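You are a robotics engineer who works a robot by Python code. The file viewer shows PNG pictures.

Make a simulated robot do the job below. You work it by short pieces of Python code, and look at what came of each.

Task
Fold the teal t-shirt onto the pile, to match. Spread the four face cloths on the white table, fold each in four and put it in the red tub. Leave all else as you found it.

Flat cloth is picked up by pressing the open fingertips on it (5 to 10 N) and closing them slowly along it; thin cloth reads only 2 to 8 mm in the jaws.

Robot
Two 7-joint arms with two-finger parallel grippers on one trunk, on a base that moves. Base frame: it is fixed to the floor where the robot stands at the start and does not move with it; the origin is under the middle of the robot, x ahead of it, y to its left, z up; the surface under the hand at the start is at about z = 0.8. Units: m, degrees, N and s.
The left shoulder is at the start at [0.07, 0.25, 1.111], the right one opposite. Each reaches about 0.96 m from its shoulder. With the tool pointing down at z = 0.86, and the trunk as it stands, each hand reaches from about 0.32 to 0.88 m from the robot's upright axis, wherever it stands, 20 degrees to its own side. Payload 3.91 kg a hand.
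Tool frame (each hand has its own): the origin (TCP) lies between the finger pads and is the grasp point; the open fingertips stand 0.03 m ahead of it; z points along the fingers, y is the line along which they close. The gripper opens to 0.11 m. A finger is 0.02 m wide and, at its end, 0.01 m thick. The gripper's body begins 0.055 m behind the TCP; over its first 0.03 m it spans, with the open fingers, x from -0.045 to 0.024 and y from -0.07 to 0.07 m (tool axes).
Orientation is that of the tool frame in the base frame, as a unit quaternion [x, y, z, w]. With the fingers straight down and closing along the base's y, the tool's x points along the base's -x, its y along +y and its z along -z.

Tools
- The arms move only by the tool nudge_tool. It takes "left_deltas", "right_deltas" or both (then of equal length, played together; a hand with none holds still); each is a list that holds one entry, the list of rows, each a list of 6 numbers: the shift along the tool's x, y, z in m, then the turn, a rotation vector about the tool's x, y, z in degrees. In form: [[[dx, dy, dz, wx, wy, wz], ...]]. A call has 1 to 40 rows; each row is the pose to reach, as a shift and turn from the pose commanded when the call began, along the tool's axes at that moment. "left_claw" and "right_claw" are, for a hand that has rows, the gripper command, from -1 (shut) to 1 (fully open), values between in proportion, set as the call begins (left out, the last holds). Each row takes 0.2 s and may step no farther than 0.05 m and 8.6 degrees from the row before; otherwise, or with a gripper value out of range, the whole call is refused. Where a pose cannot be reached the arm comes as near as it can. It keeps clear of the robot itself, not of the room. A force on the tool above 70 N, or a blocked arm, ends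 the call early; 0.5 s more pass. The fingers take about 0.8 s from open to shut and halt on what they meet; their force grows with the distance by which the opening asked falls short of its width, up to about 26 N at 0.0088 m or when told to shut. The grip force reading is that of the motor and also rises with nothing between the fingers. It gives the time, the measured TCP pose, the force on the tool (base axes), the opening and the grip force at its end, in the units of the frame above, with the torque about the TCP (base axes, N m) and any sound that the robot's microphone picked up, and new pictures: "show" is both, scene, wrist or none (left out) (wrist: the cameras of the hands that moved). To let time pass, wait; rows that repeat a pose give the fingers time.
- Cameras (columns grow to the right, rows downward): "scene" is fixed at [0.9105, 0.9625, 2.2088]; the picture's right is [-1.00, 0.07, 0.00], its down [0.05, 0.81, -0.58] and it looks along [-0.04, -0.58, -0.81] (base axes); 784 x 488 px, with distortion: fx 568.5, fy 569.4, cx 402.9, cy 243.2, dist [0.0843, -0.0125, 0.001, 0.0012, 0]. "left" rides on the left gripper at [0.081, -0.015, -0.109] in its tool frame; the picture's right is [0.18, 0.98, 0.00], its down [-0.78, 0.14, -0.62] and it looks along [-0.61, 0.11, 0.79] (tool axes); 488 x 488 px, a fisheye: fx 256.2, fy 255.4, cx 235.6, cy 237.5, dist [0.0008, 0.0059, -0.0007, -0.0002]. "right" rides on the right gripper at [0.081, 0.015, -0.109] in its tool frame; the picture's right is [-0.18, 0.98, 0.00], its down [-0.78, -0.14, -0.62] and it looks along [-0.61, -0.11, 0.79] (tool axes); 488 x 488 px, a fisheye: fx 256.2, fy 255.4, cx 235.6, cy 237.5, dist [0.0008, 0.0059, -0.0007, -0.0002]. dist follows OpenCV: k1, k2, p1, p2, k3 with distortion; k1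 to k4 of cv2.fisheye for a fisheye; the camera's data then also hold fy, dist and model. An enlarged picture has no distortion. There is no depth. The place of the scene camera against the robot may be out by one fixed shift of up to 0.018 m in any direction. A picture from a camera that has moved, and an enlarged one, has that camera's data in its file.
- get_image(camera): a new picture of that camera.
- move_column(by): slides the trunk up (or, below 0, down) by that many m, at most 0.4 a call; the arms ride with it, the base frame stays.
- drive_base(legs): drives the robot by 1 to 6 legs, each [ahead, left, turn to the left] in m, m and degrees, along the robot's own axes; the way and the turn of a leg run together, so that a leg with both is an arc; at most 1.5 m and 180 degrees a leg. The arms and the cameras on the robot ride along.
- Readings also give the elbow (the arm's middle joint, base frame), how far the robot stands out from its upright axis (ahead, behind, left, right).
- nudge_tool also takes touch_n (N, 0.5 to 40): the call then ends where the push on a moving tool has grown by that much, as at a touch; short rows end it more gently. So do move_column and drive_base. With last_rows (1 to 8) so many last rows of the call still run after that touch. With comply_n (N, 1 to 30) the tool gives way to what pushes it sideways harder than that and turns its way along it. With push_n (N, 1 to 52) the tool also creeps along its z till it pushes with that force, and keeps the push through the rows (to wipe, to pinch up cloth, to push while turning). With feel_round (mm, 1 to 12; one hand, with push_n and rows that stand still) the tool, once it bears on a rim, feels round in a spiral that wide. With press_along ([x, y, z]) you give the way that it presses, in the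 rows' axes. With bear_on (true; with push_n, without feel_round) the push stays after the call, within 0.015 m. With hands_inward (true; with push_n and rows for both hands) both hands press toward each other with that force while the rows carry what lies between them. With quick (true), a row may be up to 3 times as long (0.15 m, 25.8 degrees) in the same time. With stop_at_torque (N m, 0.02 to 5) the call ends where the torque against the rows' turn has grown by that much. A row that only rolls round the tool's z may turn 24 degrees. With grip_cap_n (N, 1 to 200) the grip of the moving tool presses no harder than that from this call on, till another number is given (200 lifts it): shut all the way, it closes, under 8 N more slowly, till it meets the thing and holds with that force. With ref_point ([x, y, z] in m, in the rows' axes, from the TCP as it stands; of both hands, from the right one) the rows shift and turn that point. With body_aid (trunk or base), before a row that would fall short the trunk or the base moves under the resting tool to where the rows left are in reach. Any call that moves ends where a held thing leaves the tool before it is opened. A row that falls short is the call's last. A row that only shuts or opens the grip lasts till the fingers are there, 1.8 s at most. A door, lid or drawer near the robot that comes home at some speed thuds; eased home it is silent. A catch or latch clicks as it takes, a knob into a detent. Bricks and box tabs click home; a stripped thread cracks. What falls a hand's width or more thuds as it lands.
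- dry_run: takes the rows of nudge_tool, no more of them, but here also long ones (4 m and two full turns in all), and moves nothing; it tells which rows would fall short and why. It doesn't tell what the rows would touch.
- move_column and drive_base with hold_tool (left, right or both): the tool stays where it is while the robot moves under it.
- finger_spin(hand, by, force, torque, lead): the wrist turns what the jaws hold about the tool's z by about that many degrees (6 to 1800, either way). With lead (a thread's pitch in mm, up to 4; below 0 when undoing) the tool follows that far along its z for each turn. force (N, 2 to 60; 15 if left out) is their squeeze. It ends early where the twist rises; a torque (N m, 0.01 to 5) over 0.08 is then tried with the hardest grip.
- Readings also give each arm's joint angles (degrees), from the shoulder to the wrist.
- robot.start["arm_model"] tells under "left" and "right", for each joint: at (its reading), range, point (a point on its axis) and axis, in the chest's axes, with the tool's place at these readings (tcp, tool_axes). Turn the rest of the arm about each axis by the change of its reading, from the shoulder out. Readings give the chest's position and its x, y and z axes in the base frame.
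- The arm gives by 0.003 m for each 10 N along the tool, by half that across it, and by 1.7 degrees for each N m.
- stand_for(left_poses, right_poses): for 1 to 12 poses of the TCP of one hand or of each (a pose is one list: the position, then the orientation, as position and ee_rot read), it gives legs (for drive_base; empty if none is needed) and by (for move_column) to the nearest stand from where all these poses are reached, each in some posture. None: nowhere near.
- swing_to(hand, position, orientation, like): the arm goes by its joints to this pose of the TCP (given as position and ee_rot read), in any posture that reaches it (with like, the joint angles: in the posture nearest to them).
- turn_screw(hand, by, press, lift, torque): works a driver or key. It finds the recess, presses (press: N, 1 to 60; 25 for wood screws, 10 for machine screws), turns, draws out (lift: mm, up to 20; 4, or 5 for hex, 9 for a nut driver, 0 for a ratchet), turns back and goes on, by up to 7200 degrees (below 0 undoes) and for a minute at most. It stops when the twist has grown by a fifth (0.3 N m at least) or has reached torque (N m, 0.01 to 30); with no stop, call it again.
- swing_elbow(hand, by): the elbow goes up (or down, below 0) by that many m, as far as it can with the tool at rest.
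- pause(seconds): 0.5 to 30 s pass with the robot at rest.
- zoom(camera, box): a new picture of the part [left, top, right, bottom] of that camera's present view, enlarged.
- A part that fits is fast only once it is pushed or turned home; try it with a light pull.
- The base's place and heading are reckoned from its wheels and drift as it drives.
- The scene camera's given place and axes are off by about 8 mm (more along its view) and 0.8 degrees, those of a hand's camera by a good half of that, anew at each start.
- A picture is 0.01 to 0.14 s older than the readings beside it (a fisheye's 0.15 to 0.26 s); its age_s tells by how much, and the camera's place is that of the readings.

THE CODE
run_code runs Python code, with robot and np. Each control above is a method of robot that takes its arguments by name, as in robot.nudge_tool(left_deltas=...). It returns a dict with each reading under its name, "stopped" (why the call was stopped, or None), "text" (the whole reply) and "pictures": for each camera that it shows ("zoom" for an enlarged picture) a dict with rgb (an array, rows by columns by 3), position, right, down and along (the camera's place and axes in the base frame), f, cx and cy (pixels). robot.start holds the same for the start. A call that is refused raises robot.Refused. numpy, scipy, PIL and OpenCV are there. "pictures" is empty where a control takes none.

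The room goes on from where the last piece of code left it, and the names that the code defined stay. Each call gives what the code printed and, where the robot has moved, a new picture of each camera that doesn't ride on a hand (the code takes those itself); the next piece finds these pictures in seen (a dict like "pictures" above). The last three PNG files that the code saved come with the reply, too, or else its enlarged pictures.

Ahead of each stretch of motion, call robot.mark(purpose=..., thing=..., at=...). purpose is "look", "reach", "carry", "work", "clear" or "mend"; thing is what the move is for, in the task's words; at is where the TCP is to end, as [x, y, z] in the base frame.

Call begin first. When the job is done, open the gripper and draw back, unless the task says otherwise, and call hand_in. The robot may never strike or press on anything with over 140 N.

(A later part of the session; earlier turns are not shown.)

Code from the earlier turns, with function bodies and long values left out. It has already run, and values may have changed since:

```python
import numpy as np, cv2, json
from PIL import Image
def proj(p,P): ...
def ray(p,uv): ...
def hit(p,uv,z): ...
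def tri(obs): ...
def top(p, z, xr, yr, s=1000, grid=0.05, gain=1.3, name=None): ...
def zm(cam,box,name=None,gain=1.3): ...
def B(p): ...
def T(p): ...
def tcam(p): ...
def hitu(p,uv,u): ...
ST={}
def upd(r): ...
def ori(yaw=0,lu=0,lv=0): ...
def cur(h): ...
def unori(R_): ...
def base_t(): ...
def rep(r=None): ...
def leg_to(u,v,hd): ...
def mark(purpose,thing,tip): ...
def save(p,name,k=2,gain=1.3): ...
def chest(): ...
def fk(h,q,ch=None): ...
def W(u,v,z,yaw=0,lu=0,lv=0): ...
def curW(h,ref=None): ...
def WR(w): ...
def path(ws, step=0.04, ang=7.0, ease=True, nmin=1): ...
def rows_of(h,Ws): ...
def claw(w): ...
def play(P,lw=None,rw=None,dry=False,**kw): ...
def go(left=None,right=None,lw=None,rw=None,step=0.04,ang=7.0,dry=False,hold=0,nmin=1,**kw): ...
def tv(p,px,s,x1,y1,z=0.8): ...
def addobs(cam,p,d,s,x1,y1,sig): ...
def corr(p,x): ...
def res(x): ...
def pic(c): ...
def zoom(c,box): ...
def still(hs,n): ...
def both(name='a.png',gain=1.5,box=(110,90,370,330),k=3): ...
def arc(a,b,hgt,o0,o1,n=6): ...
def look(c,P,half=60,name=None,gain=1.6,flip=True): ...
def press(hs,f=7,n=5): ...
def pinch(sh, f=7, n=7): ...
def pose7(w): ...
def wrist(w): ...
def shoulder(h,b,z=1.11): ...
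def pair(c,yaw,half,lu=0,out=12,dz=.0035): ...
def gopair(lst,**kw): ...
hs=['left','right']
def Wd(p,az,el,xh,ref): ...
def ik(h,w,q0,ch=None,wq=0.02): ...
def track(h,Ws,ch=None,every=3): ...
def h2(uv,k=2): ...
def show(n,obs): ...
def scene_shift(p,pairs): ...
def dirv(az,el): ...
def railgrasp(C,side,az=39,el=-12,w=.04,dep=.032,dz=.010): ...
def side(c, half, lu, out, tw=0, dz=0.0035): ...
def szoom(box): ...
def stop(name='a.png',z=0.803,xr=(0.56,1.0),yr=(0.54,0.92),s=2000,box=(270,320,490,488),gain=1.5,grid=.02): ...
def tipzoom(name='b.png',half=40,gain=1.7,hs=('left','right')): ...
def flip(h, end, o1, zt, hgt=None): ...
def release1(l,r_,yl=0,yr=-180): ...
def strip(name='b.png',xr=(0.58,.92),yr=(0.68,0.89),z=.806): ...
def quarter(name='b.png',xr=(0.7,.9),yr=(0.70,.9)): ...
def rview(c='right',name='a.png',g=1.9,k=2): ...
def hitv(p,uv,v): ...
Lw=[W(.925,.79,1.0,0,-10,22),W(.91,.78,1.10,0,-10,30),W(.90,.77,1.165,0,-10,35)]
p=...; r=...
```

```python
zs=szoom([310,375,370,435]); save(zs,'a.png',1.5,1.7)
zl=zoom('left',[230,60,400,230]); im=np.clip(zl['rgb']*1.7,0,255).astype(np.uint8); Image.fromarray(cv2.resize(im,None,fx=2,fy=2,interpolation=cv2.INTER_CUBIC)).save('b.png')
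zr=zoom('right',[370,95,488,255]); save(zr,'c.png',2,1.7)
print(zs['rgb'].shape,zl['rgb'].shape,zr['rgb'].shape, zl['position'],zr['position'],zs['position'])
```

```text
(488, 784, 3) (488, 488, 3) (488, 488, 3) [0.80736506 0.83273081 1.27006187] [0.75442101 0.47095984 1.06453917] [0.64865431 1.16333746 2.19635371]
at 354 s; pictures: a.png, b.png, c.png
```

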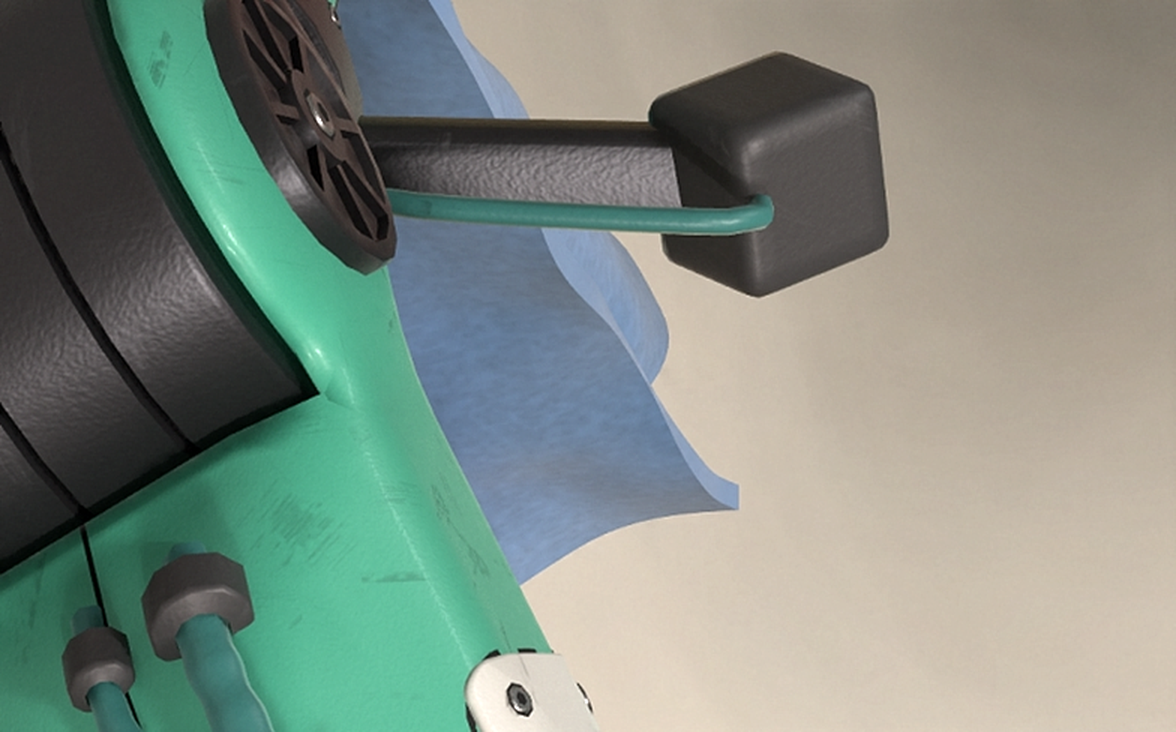

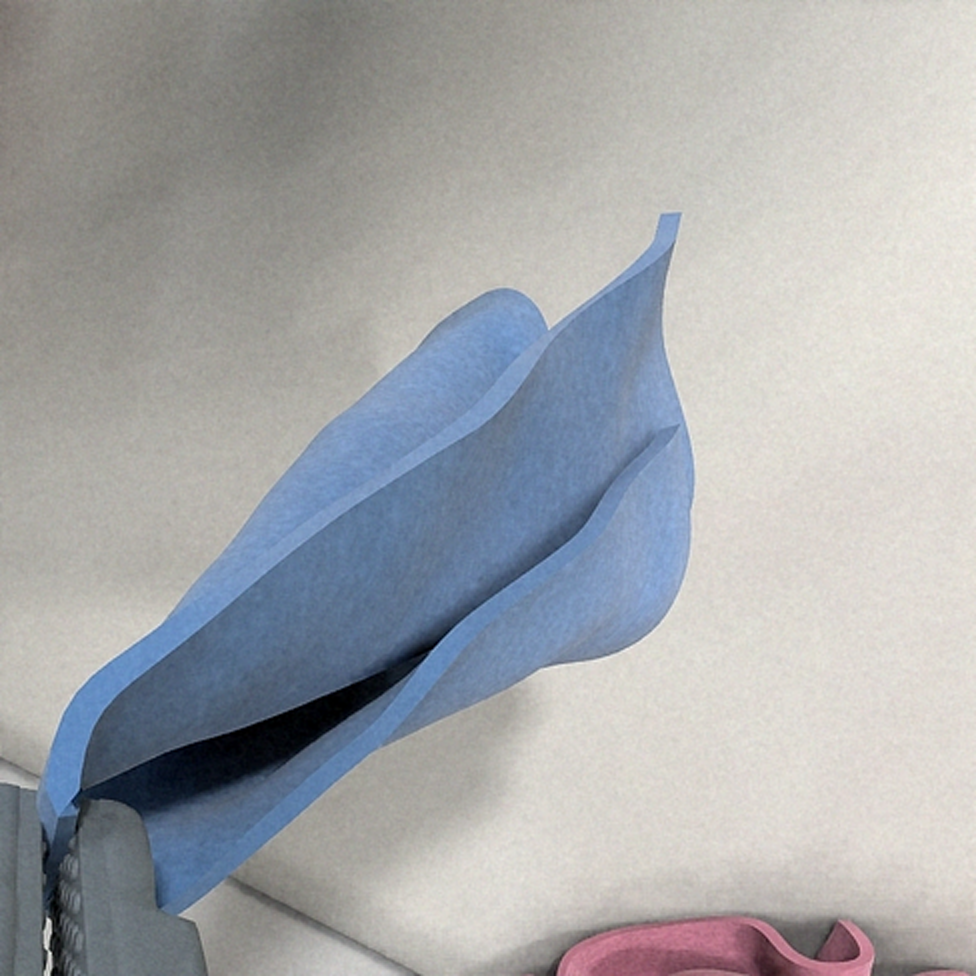

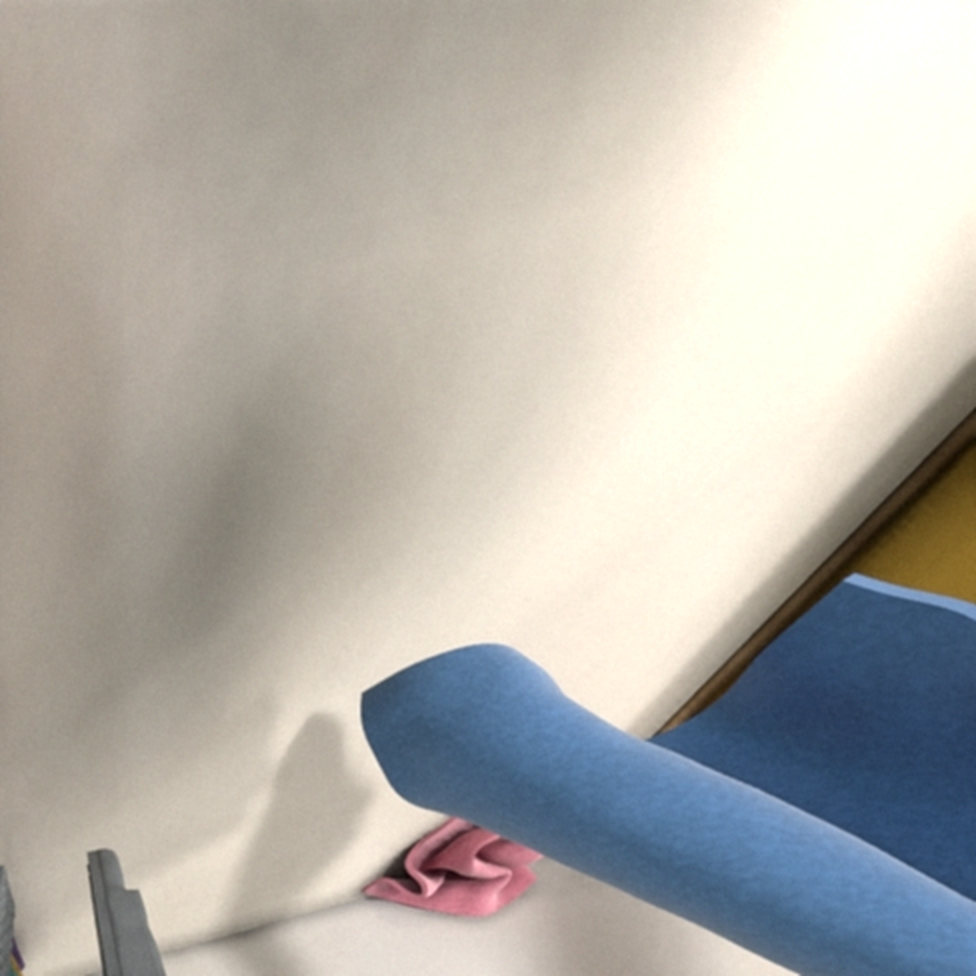

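```python
o=[(zs,np.array([738,497])/1.5),(zl,np.array([670,213])/2),(zr,np.array([850,578])/2)]
print(tri(o)); print(tri(o[1:]))
C3=tri(o[1:])[0]
# edge: point further up in the right view, matched along the left view's edge line
edge=np.array([(670,213),(662,250),(600,295),(550,335),(490,405),(400,465),(300,530),(200,620)],float)/2
def along(poly,n=30): return np.concatenate([np.linspace(poly[i],poly[i+1],n) for i in range(len(poly)-1)])
for b in((900,590),(970,610)):
    c=[(tri([(zl,e),(zr,np.array(b)/2)])) for e in along(edge)]; i=int(np.argmin([x[1][0] for x in c])); print(b,c[i][0].round(4),c[i][1])
edge2=np.array([(675,213),(665,300),(668,360),(690,450),(692,520)],float)/2
for b in((800,615),(760,650),(720,695)):
    c=[(tri([(zl,e),(zr,np.array(b)/2)])) for e in along(edge2)]; i=int(np.argmin([x[1][0] for x in c])); print(b,c[i][0].round(4),c[i][1])
z2=zoom('left',[230,60,400,230]); print(np.abs(z2['rgb'].astype(int)-zl['rgb']).mean()); save(z2,'b.png',2,1.7)
```

```text
(array([0.83774325, 0.77657607, 0.93936012]), [0.0025258303798623037, 0.003484807959847357, 0.0017667609558287376])
(array([0.83806844, 0.77888865, 0.93799999]), [0.002085302021079941, 0.00208530202108024])
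(900, 590) [0.842  0.7829 0.9494] [3.6138604583862756e-05, 3.613860458389147e-05]
(970, 610) [0.8435 0.7827 0.9663] [3.8518608454722065e-05, 3.8518608454642335e-05]
(800, 615) [0.8548 0.7879 0.9317] [2.4851762928416924e-05, 2.4851762928321792e-05]
(760, 650) [0.8711 0.799  0.9261] [9.316012387189715e-05, 9.316012387179292e-05]
(720, 695) [0.8966 0.8172 0.9204] [7.269348200845152e-05, 7.269348200822889e-05]
3.0769422422287915
at 354 s; pictures: b.png
```

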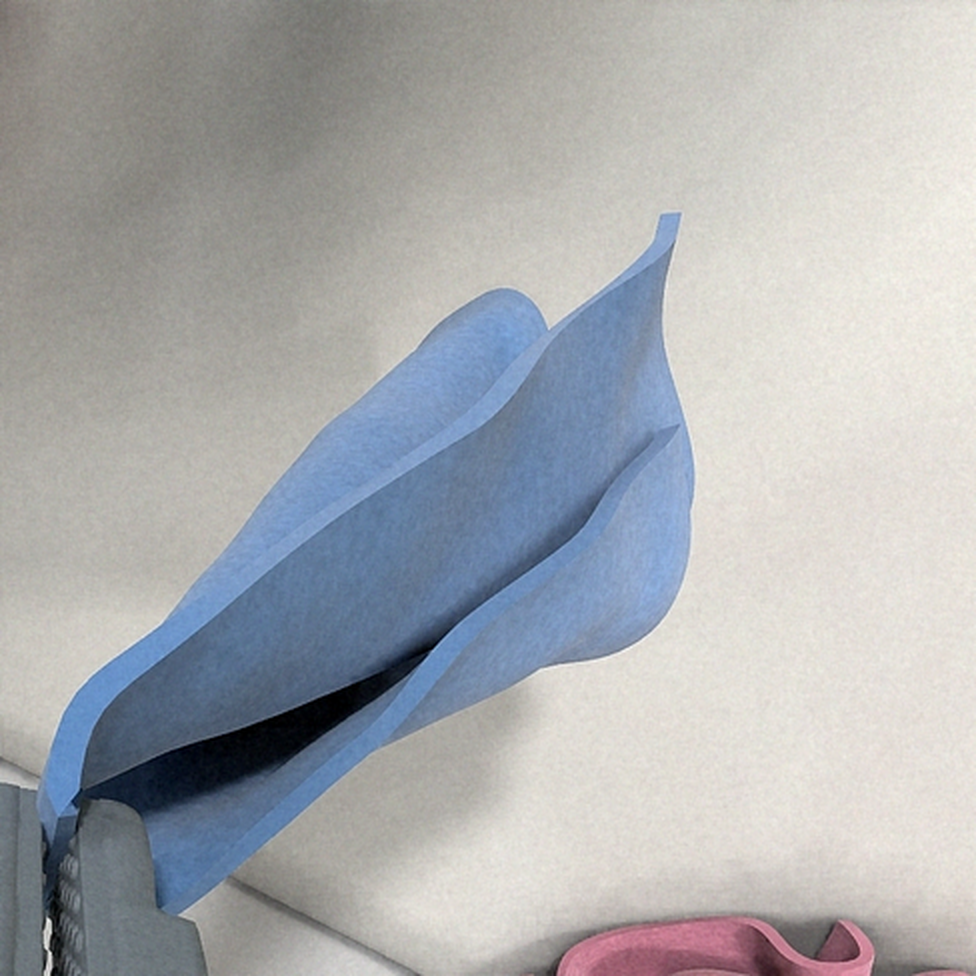

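```python
tipG=np.array([.857,.789,.944]); dG=dirv(30,-35) if False else np.array([np.cos(np.radians(35))*np.cos(np.radians(30)),np.cos(np.radians(35))*np.sin(np.radians(30)),-np.sin(np.radians(35))])
G=Wd(tipG,30,-35,[0,0,1],-150); print(G)
pre=G.copy(); pre[:3]-=.055*dG
Rw=[W(.83,.55,.99,-50,-22,-14),W(.795,.66,1.0,-105,-34,-22),pre]
r=go(right=Rw+[G],dry=True)
if 'short' not in r['text']:
    mark('reach','blue face cloth',tipG)
    r=go(right=Rw,rw=.032,ang=8); rep()
    zr=look('right',C3,75,'a.png',1.7); zl=look('left',C3,60,'b.png',1.7)
    print(proj(zr,C3)*2,proj(zr,tipG)*2,proj(zl,C3)*2)
```

```text
[   0.857         0.789         0.944      -150.          -47.63139721
  -27.5       ]
25 rows: every row is in reach
left tip [0.9004 0.772  1.1649] ori [ 0.  -9.7 35.3] F [-0.6 -0.1  0.3] w 0.0034 gf 25.8 q [116.7, 33.6, -97.6, 80.3, 127.4, -68.0, 46.1] elb [0.6  1.15 1.27]
right tip [0.8168 0.7656 0.9745] ori [-150.   -47.7  -27.5] F [0.9 0.3 0.6] w 0.0325 gf 0.0 q [81.6, 23.7, -83.3, 118.2, -145.7, 72.5, 68.6] elb [0.66 0.31 1.06]
base [ 0.224  0.702 -0.5  ] chest z 1.1144 t 359.7
[490.18625905 523.32710583] [473.44849983 361.45448899] [343.71158864 655.54830822]
at 360 s; pictures: scene, a.png, b.png
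```

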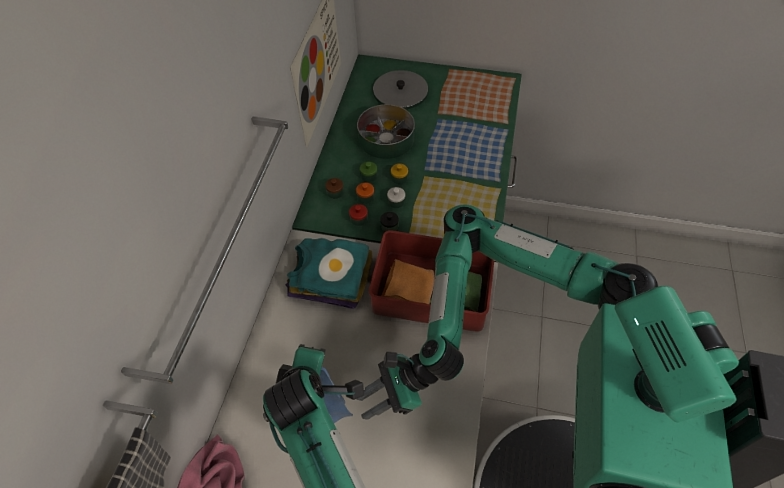

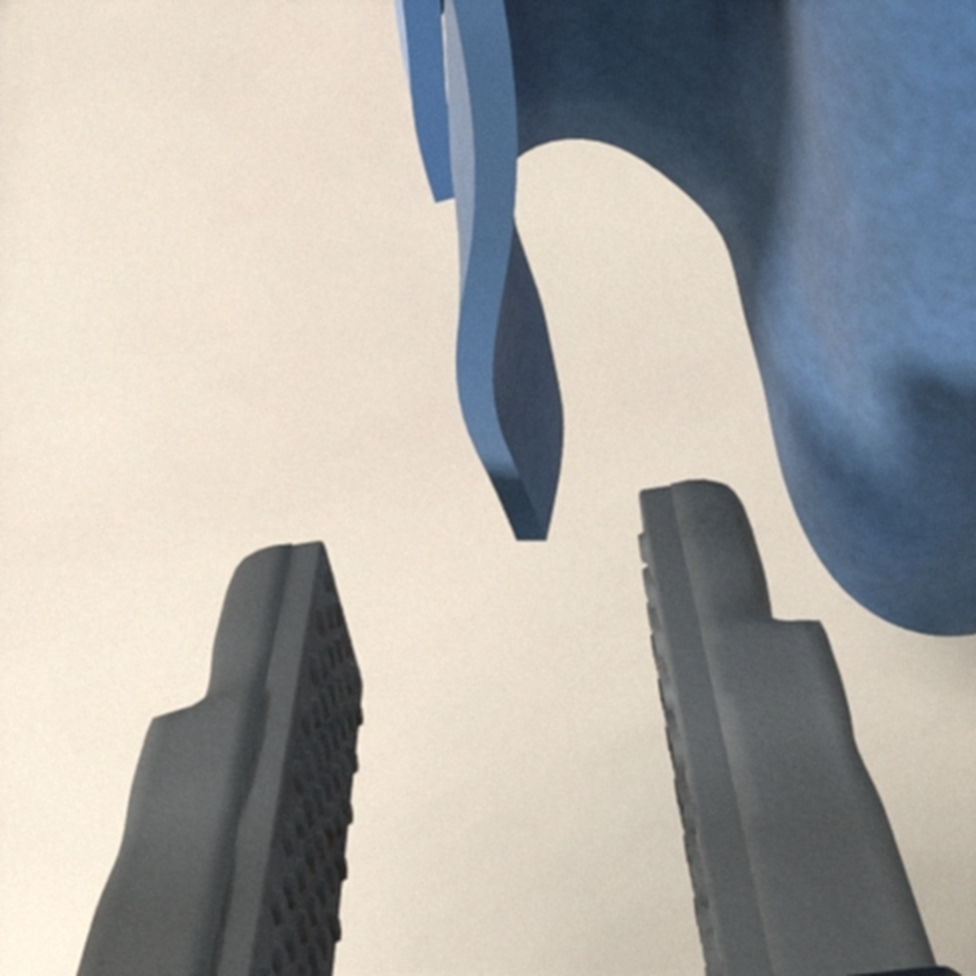

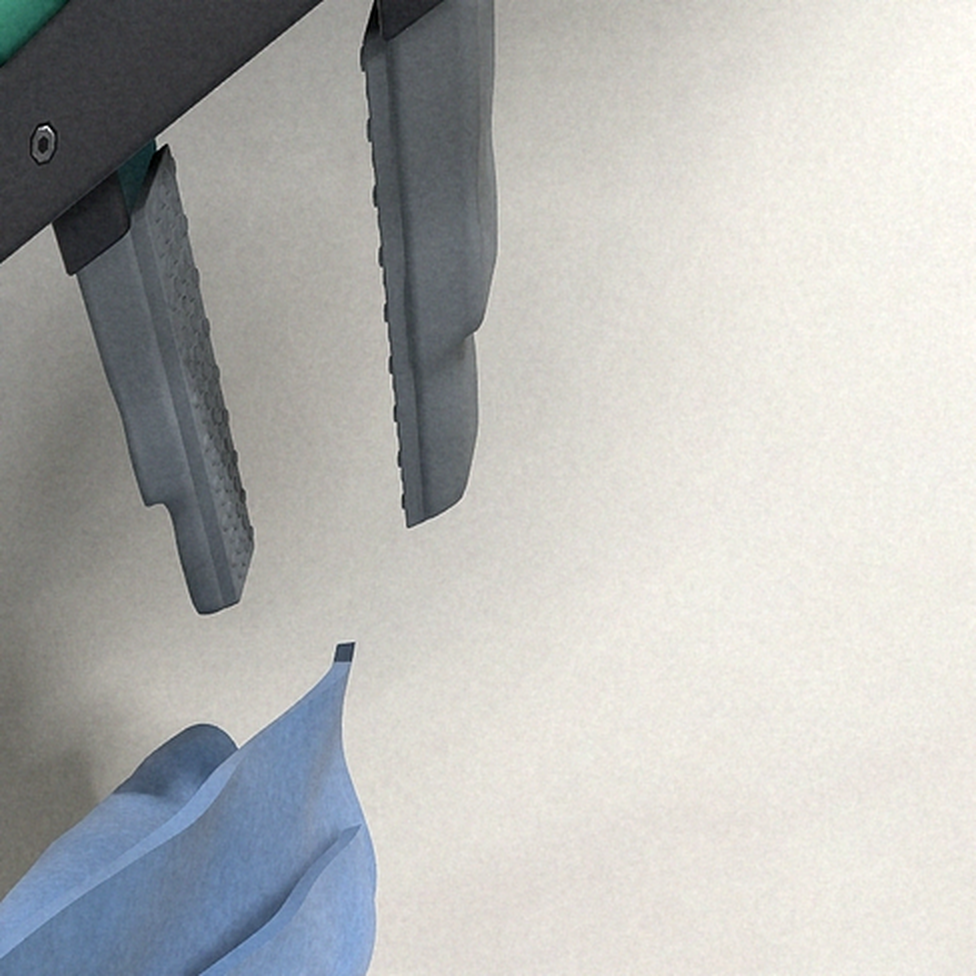

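```python
G2=G.copy(); G2[:3]+=.004*np.array([.5,-.87,0])
r=go(right=[G2],step=.025)
r=play(still(['right'],2),rw=0); rep()
zr=look('right',C3,75,'c.png',1.7)
if ST['right_grip_width']>.0015:
    Lw=[W(.903,.78,1.16,0,-10,34),W(.908,.80,1.15,0,-10,33),W(.915,.826,1.13,0,-10,32)]
    Rw=[W(.865,.72,.968,-138,-40,-28),W(.89,.635,1.04,-112,-24,-25),W(.915,.616,1.13,-90,-10,-20)]
    r=go(left=Lw,right=Rw,dry=True)
    if 'short' not in r['text']:
        mark('work','blue face cloth',[.915,.616,1.13])
        r=go(left=Lw,right=Rw,step=.03); rep()
        both('a.png',box=(0,0,488,488),k=1.6)
        p=szoom([230,270,410,450]); save(p,'b.png',1.5,1.7)
```

```text
left tip [0.9005 0.7723 1.1649] ori [ 0.  -9.7 35.3] F [-0.5 -0.   0.4] w 0.0034 gf 25.6 q [116.7, 33.6, -97.6, 80.5, 127.4, -67.9, 46.1] elb [0.6  1.15 1.27]
right tip [0.8591 0.7856 0.9437] ori [-149.9  -47.6  -27.5] F [0.8 0.5 0.4] w 0.0031 gf 26.2 q [79.6, 20.6, -85.3, 109.3, -147.9, 66.5, 66.4] elb [0.66 0.33 1.05]
base [ 0.224  0.702 -0.5  ] chest z 1.1154 t 362.1
11 rows: every row is in reach
left tip [0.9152 0.8251 1.1298] ori [-0.2 -9.9 32. ] F [-0.4 -1.1  0.6] w 0.0034 gf 25.6 q [114.8, 37.4, -99.3, 80.2, 125.1, -70.0, 41.2] elb [0.59 1.18 1.25]
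right tip [0.915  0.616  1.1306] ori [-90.1  -9.9 -20.1] F [ 0.   0.6 -0.8] w 0.0028 gf 26.2 q [104.7, 27.4, -79.7, 76.3, -76.3, 87.4, -38.2] elb [0.64 0.28 1.21]
base [ 0.224  0.702 -0.5  ] chest z 1.1149 t 365.1
at 367 s; pictures: scene, c.png, a.png, b.png
```

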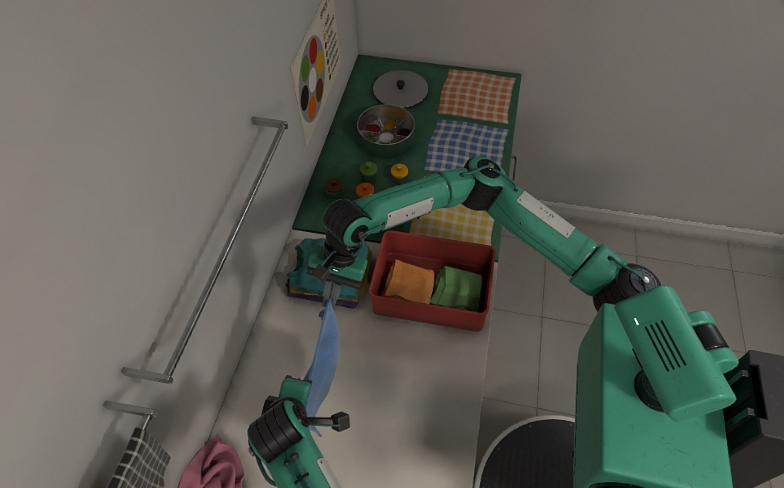

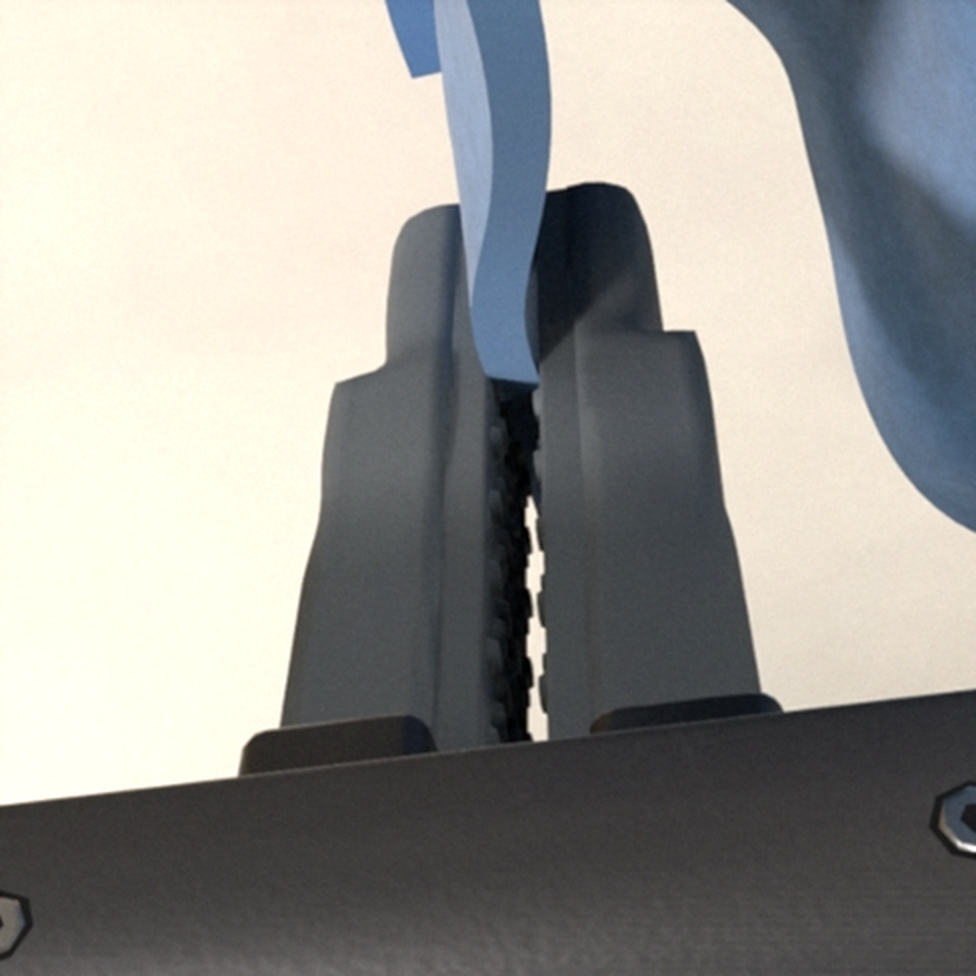

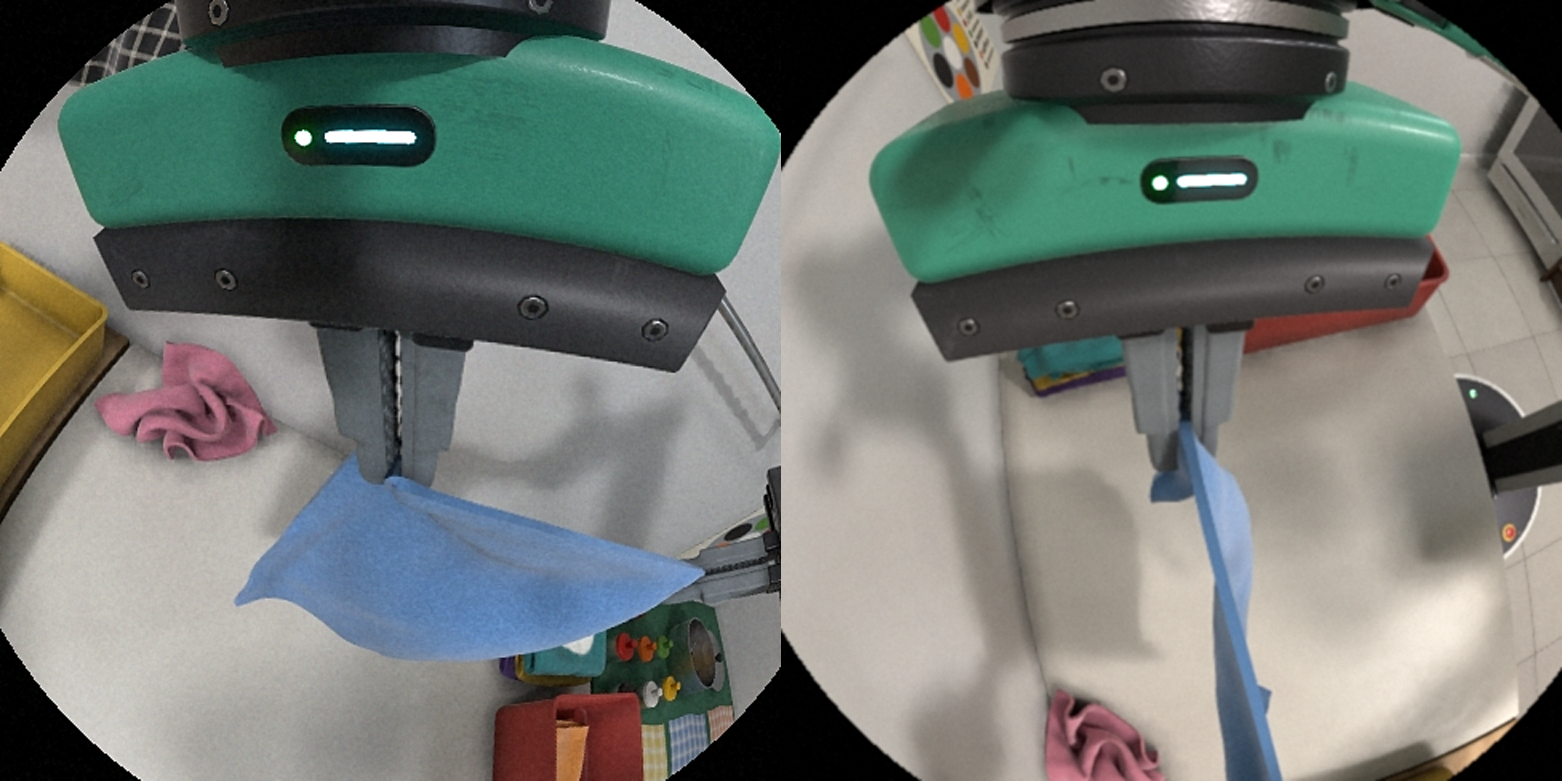

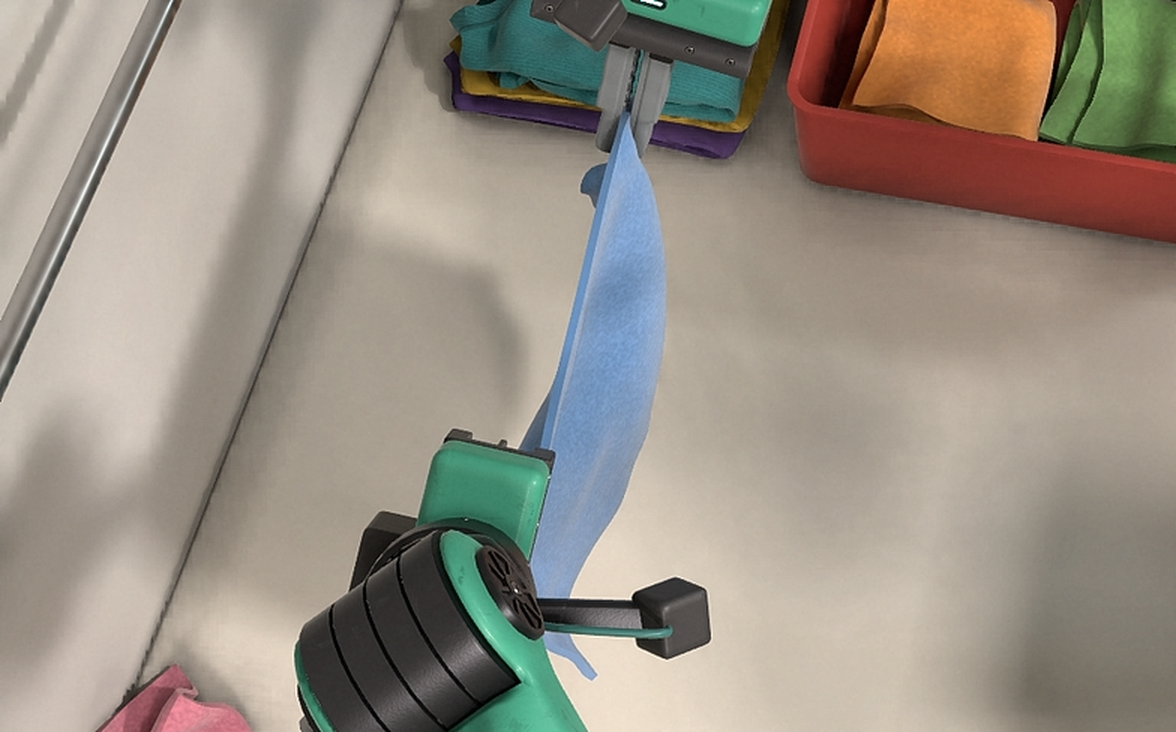

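```python
VC=.72; hf=.1025
pts=[(.935,1.06),(.875,1.0),(.78,.912),(.705,.85),(.66,.827),(.645,.812)]
Lw=[W(u,VC+hf,z,0,lu,out) for (u,z),lu,out in zip(pts,(-8,-8,-8,-6,-5,-4),(32,31,30,28,26,25))]
Rw=[W(u+du,VC-hf,z+.004,-90,lu,lv) for (u,z),du,lu,lv in zip(pts,(0,.002,.005,.008,.008,.008),(-10,-14,-18,-20,-20,-20),(-20,-19,-17,-15,-13,-12))]
r=go(left=Lw,right=Rw,dry=True)
if 'short' not in r['text']:
    mark('work','blue face cloth',[.645,VC+hf,.812])
    r=go(left=Lw,right=Rw,step=.03); rep()
    both('a.png',box=(0,0,488,488),k=1.6)
    stop('b.png')
```

```text
13 rows: every row is in reach
left tip [0.6453 0.8211 0.8122] ori [ 0.3 -4.1 25.1] F [-0.2 -0.   0.5] w 0.0034 gf 25.7 q [102.6, 50.1, -124.1, 131.9, 78.2, -41.1, 83.0] elb [0.56 1.25 1.16]
right tip [0.6533 0.6159 0.8162] ori [-89.7 -20.  -11.7] F [ 0.4  0.2 -0.1] w 0.0028 gf 25.3 q [82.4, 40.4, -101.3, 136.2, -128.0, 74.6, 11.0] elb [0.6  0.21 1.07]
base [ 0.224  0.702 -0.5  ] chest z 1.1148 t 371.1
at 371 s; pictures: scene, a.png, b.png
```

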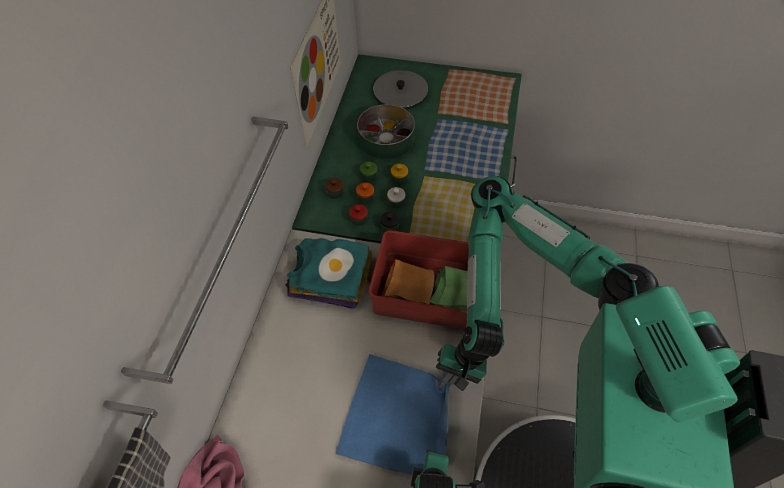

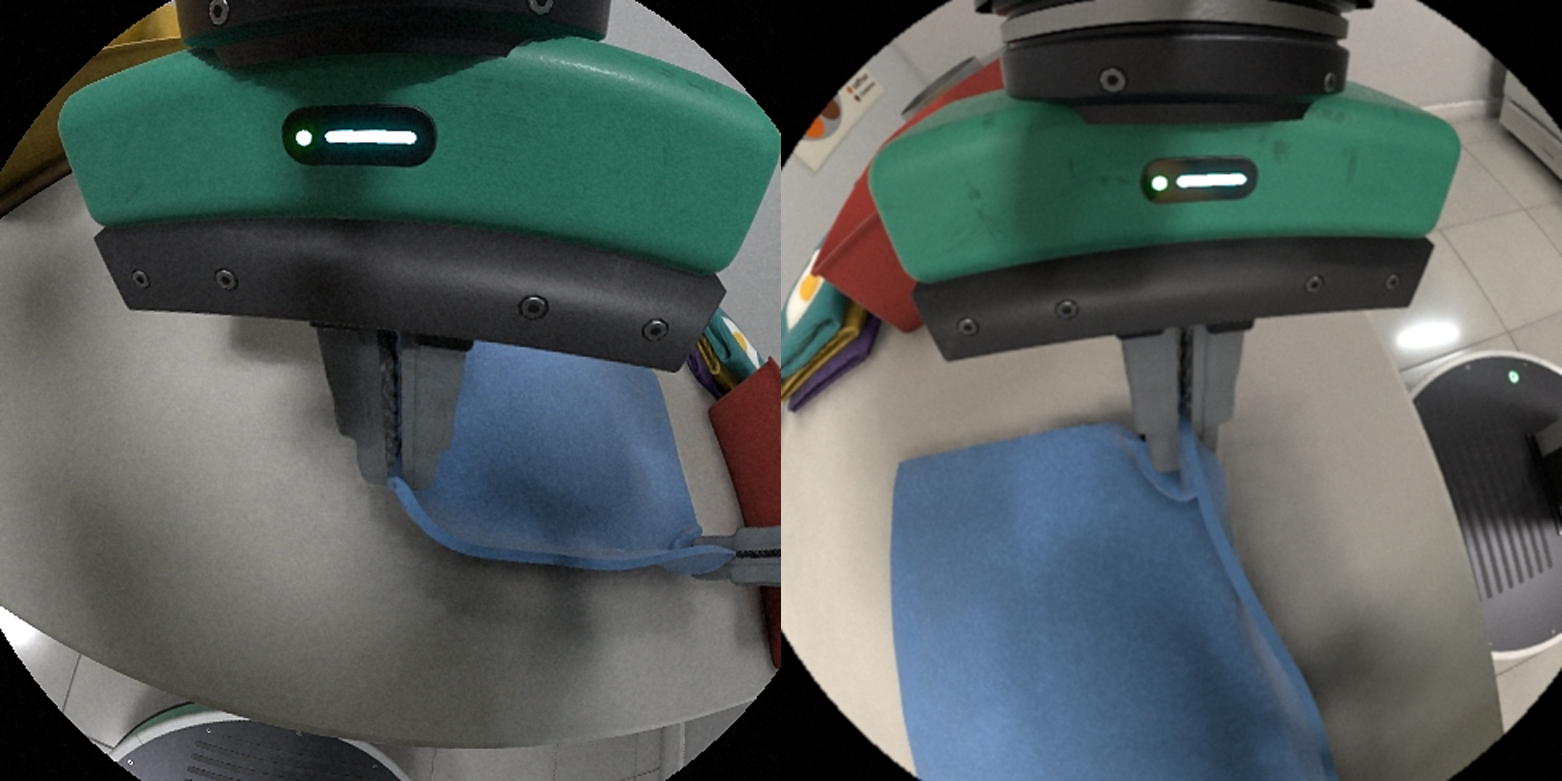

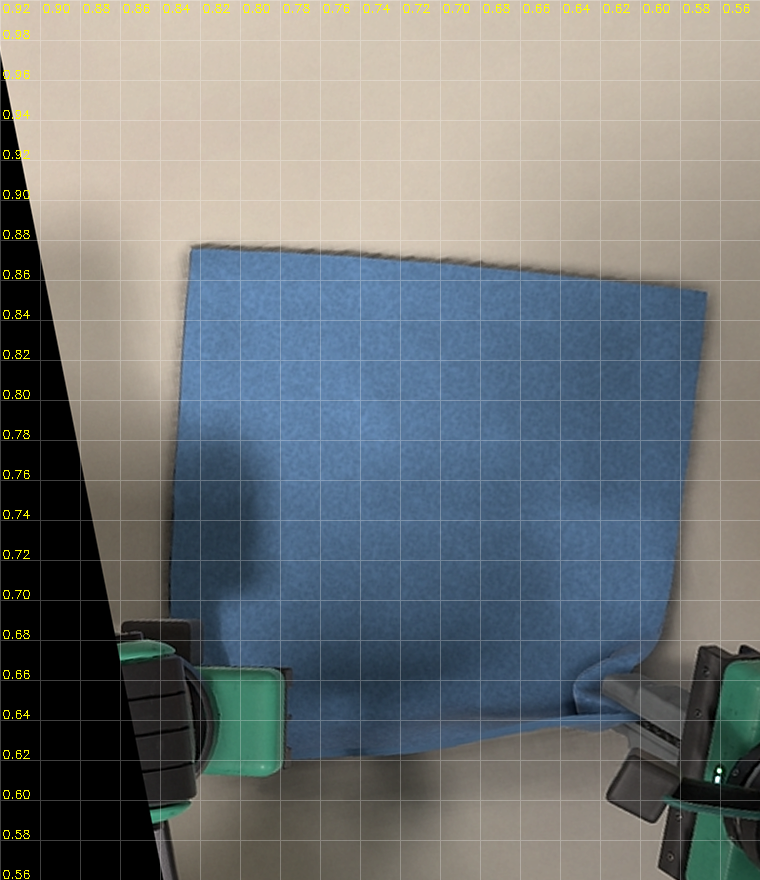

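```python
mark('clear','blue face cloth',[.645,.862,.87])
Lw=[W(.644,.828,.812,0,-4,25),W(.643,.842,.816,0,-4,24),W(.642,.862,.835,0,-3,18),W(.64,.85,.875,0,-2,8)]
Rw=[W(.648,.612,.818,-90,-20,-12),W(.636,.604,.824,-91,-19,-12),W(.625,.592,.848,-96,-14,-10),W(.67,.58,.89,-112,-6,-6)]
r=go(left=Lw,right=Rw,dry=True)
r=go(left=Lw,right=Rw,lw=.02,rw=.022,step=.013); rep()
p=stop('b.png')
both('a.png',box=(0,0,488,488),k=1.6)
```

```text
6 rows: every row is in reach
left tip [0.6395 0.8495 0.8747] ori [-0.3 -1.9  7.9] F [-0.2  0.4  0.3] w 0.0204 gf 0.1 q [111.9, 45.9, -118.6, 133.0, 91.6, -62.6, 83.6] elb [0.57 1.22 1.22]
right tip [0.6703 0.5788 0.8894] ori [-112.1   -5.9   -6.1] F [-0.6  0.  -0.4] w 0.0218 gf 0.1 q [90.1, 43.5, -91.4, 128.7, -96.3, 82.2, 17.1] elb [0.59 0.19 1.12]
base [ 0.224  0.702 -0.5  ] chest z 1.1152 t 373.7
at 374 s; pictures: scene, b.png, a.png
```

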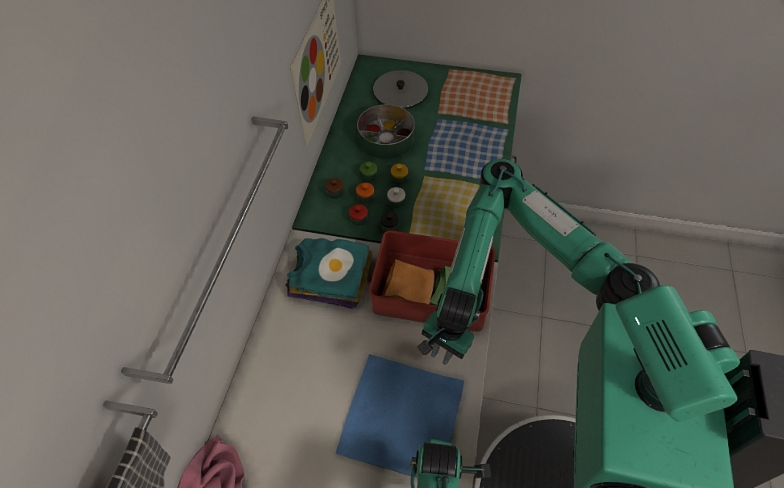

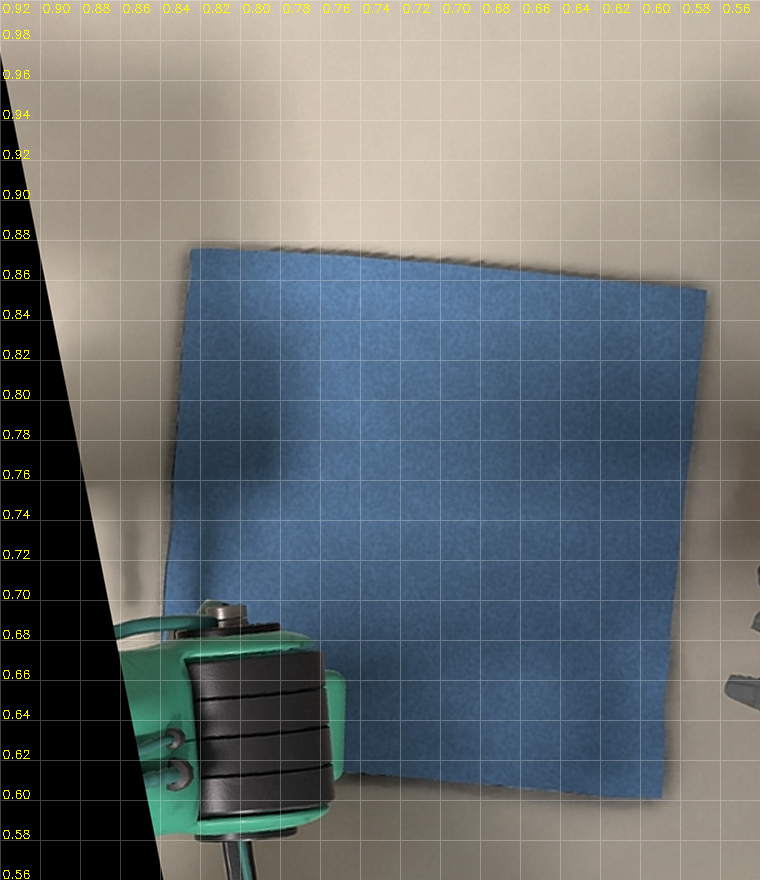

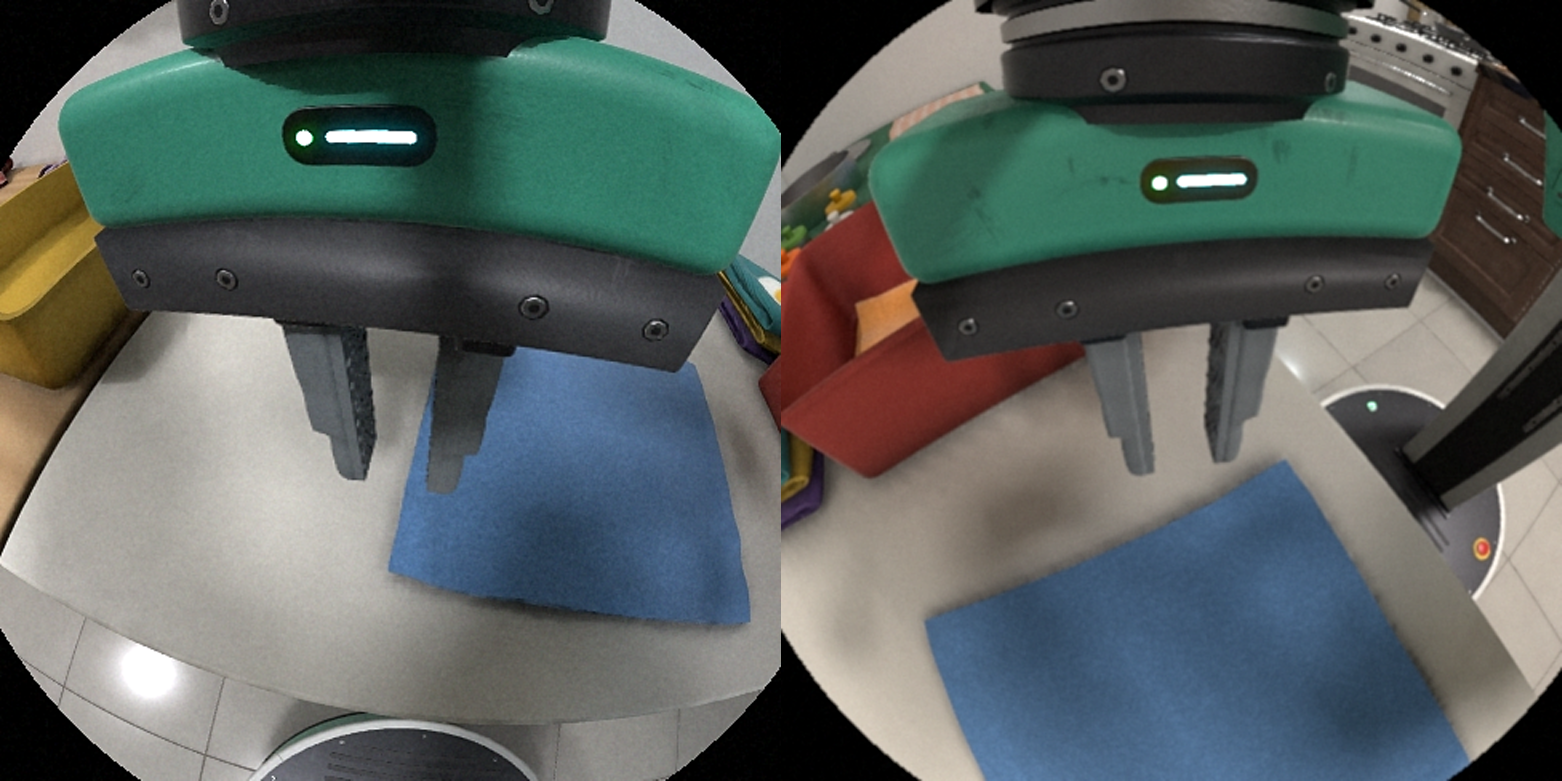

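```python
def corner(c,P,col,z=.803,half=.03):
    # refine a cloth corner near P from an enlarged view: intersect the two fitted edges
    zz=szoom([int(x) for x in np.r_[proj(pic('scene'),P)-20,proj(pic('scene'),P)+20]]) if c=='scene' else look(c,np.array(P),40)
    s=5000; im=top(zz,z,(P[0]-half,P[0]+half),(P[1]-half,P[1]+half),s=s,grid=.01,gain=1.6)
    return im
def cview(items,name='a.png',z=.803):
    Image.fromarray(np.hstack([cv2.resize(corner(c,np.r_[P,z],None,z),None,fx=1.3,fy=1.3) for c,P in items])).save(name)
cview([('left',(.622,.845)),('left',(.601,.589)),('right',(.601,.589)),('right',(.855,.567))])
```

```text
at 374 s; pictures: a.png
```

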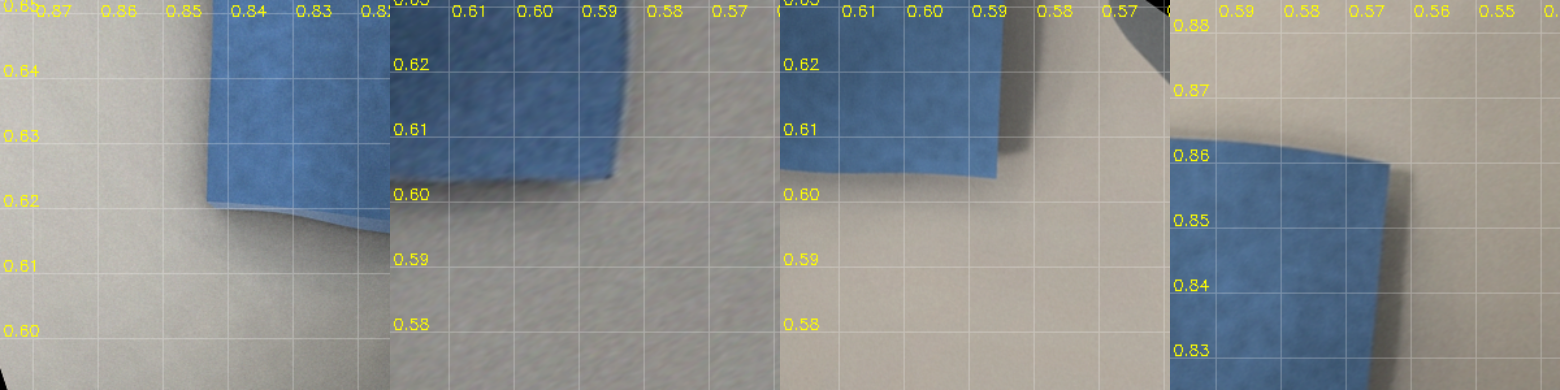

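```python
def fold1_reach(NR,FR,thing,viaL,viaR):
    NR,FR=np.array(NR),np.array(FR); t=(FR-NR)/np.linalg.norm(FR-NR); n=np.array([-t[1],t[0]]); a=np.degrees(np.arctan2(t[1],t[0]))
    gl=NR+.014*t+.011*n; gr=FR-.014*t+.011*n
    Lw=viaL+[W(*gl,.835,a,0,-3),W(*gl,.807,a,0,-3)]; Rw=viaR+[W(*gr,.84,a-180,0,-3),W(*gr,.811,a-180,0,-3)]
    r=go(left=Lw,right=Rw,dry=True)
    if 'short' in r['text']: return None
    mark('reach',thing,[*gl,.803]); r=go(left=Lw,right=Rw,lw=.03,rw=.03,step=.035,ang=8)
    return t,n,a
res=fold1_reach((.6035,.586),(.859,.5645),'blue face cloth',[W(.63,.70,.885,-3,0,2)],[W(.80,.575,.89,-160,-2,-4)])
if res:
    t,n,a=res
    tipzoom('a.png')
    r=press(hs,f=6,n=4); rep()
    r=pinch({h:.008*n for h in hs},f=6,n=5); rep()
    tipzoom('b.png')
```

```text
13 rows: every row is in reach
left tip [0.6196 0.596  0.8008] ori [-4.6  0.  -3.1] F [1.  0.4 5. ] w 0.0305 gf 0.5 q [102.2, -3.2, -114.8, 105.6, 96.5, -65.4, 100.3] elb [0.68 0.91 1.19]
right tip [0.8461 0.5787 0.8034] ori [175.2  -0.4  -3.6] F [-0.1 -1.1  5.1] w 0.0297 gf 0.0 q [83.3, 30.9, -93.7, 90.3, -94.5, 79.6, 64.0] elb [0.64 0.26 1.07]
base [ 0.224  0.702 -0.5  ] chest z 1.1155 t 378.6
left tip [0.6206 0.6045 0.8014] ori [-4.7 -0.1 -3.2] F [-0.8  1.4  7.7] w 0.0039 gf 5.6 q [102.4, -2.2, -115.0, 106.5, 96.2, -65.5, 100.2] elb [0.68 0.92 1.19]
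right tip [0.8473 0.5876 0.8042] ori [ 1.752e+02 -1.000e-01 -3.300e+00] F [-0.3  0.3  5.2] w 0.0048 gf 7.6 q [83.4, 29.7, -93.6, 89.3, -94.2, 80.1, 64.2] elb [0.64 0.27 1.07]
base [ 0.224  0.702 -0.5  ] chest z 1.1151 t 380.9
at 381 s; pictures: scene, a.png, b.png
```

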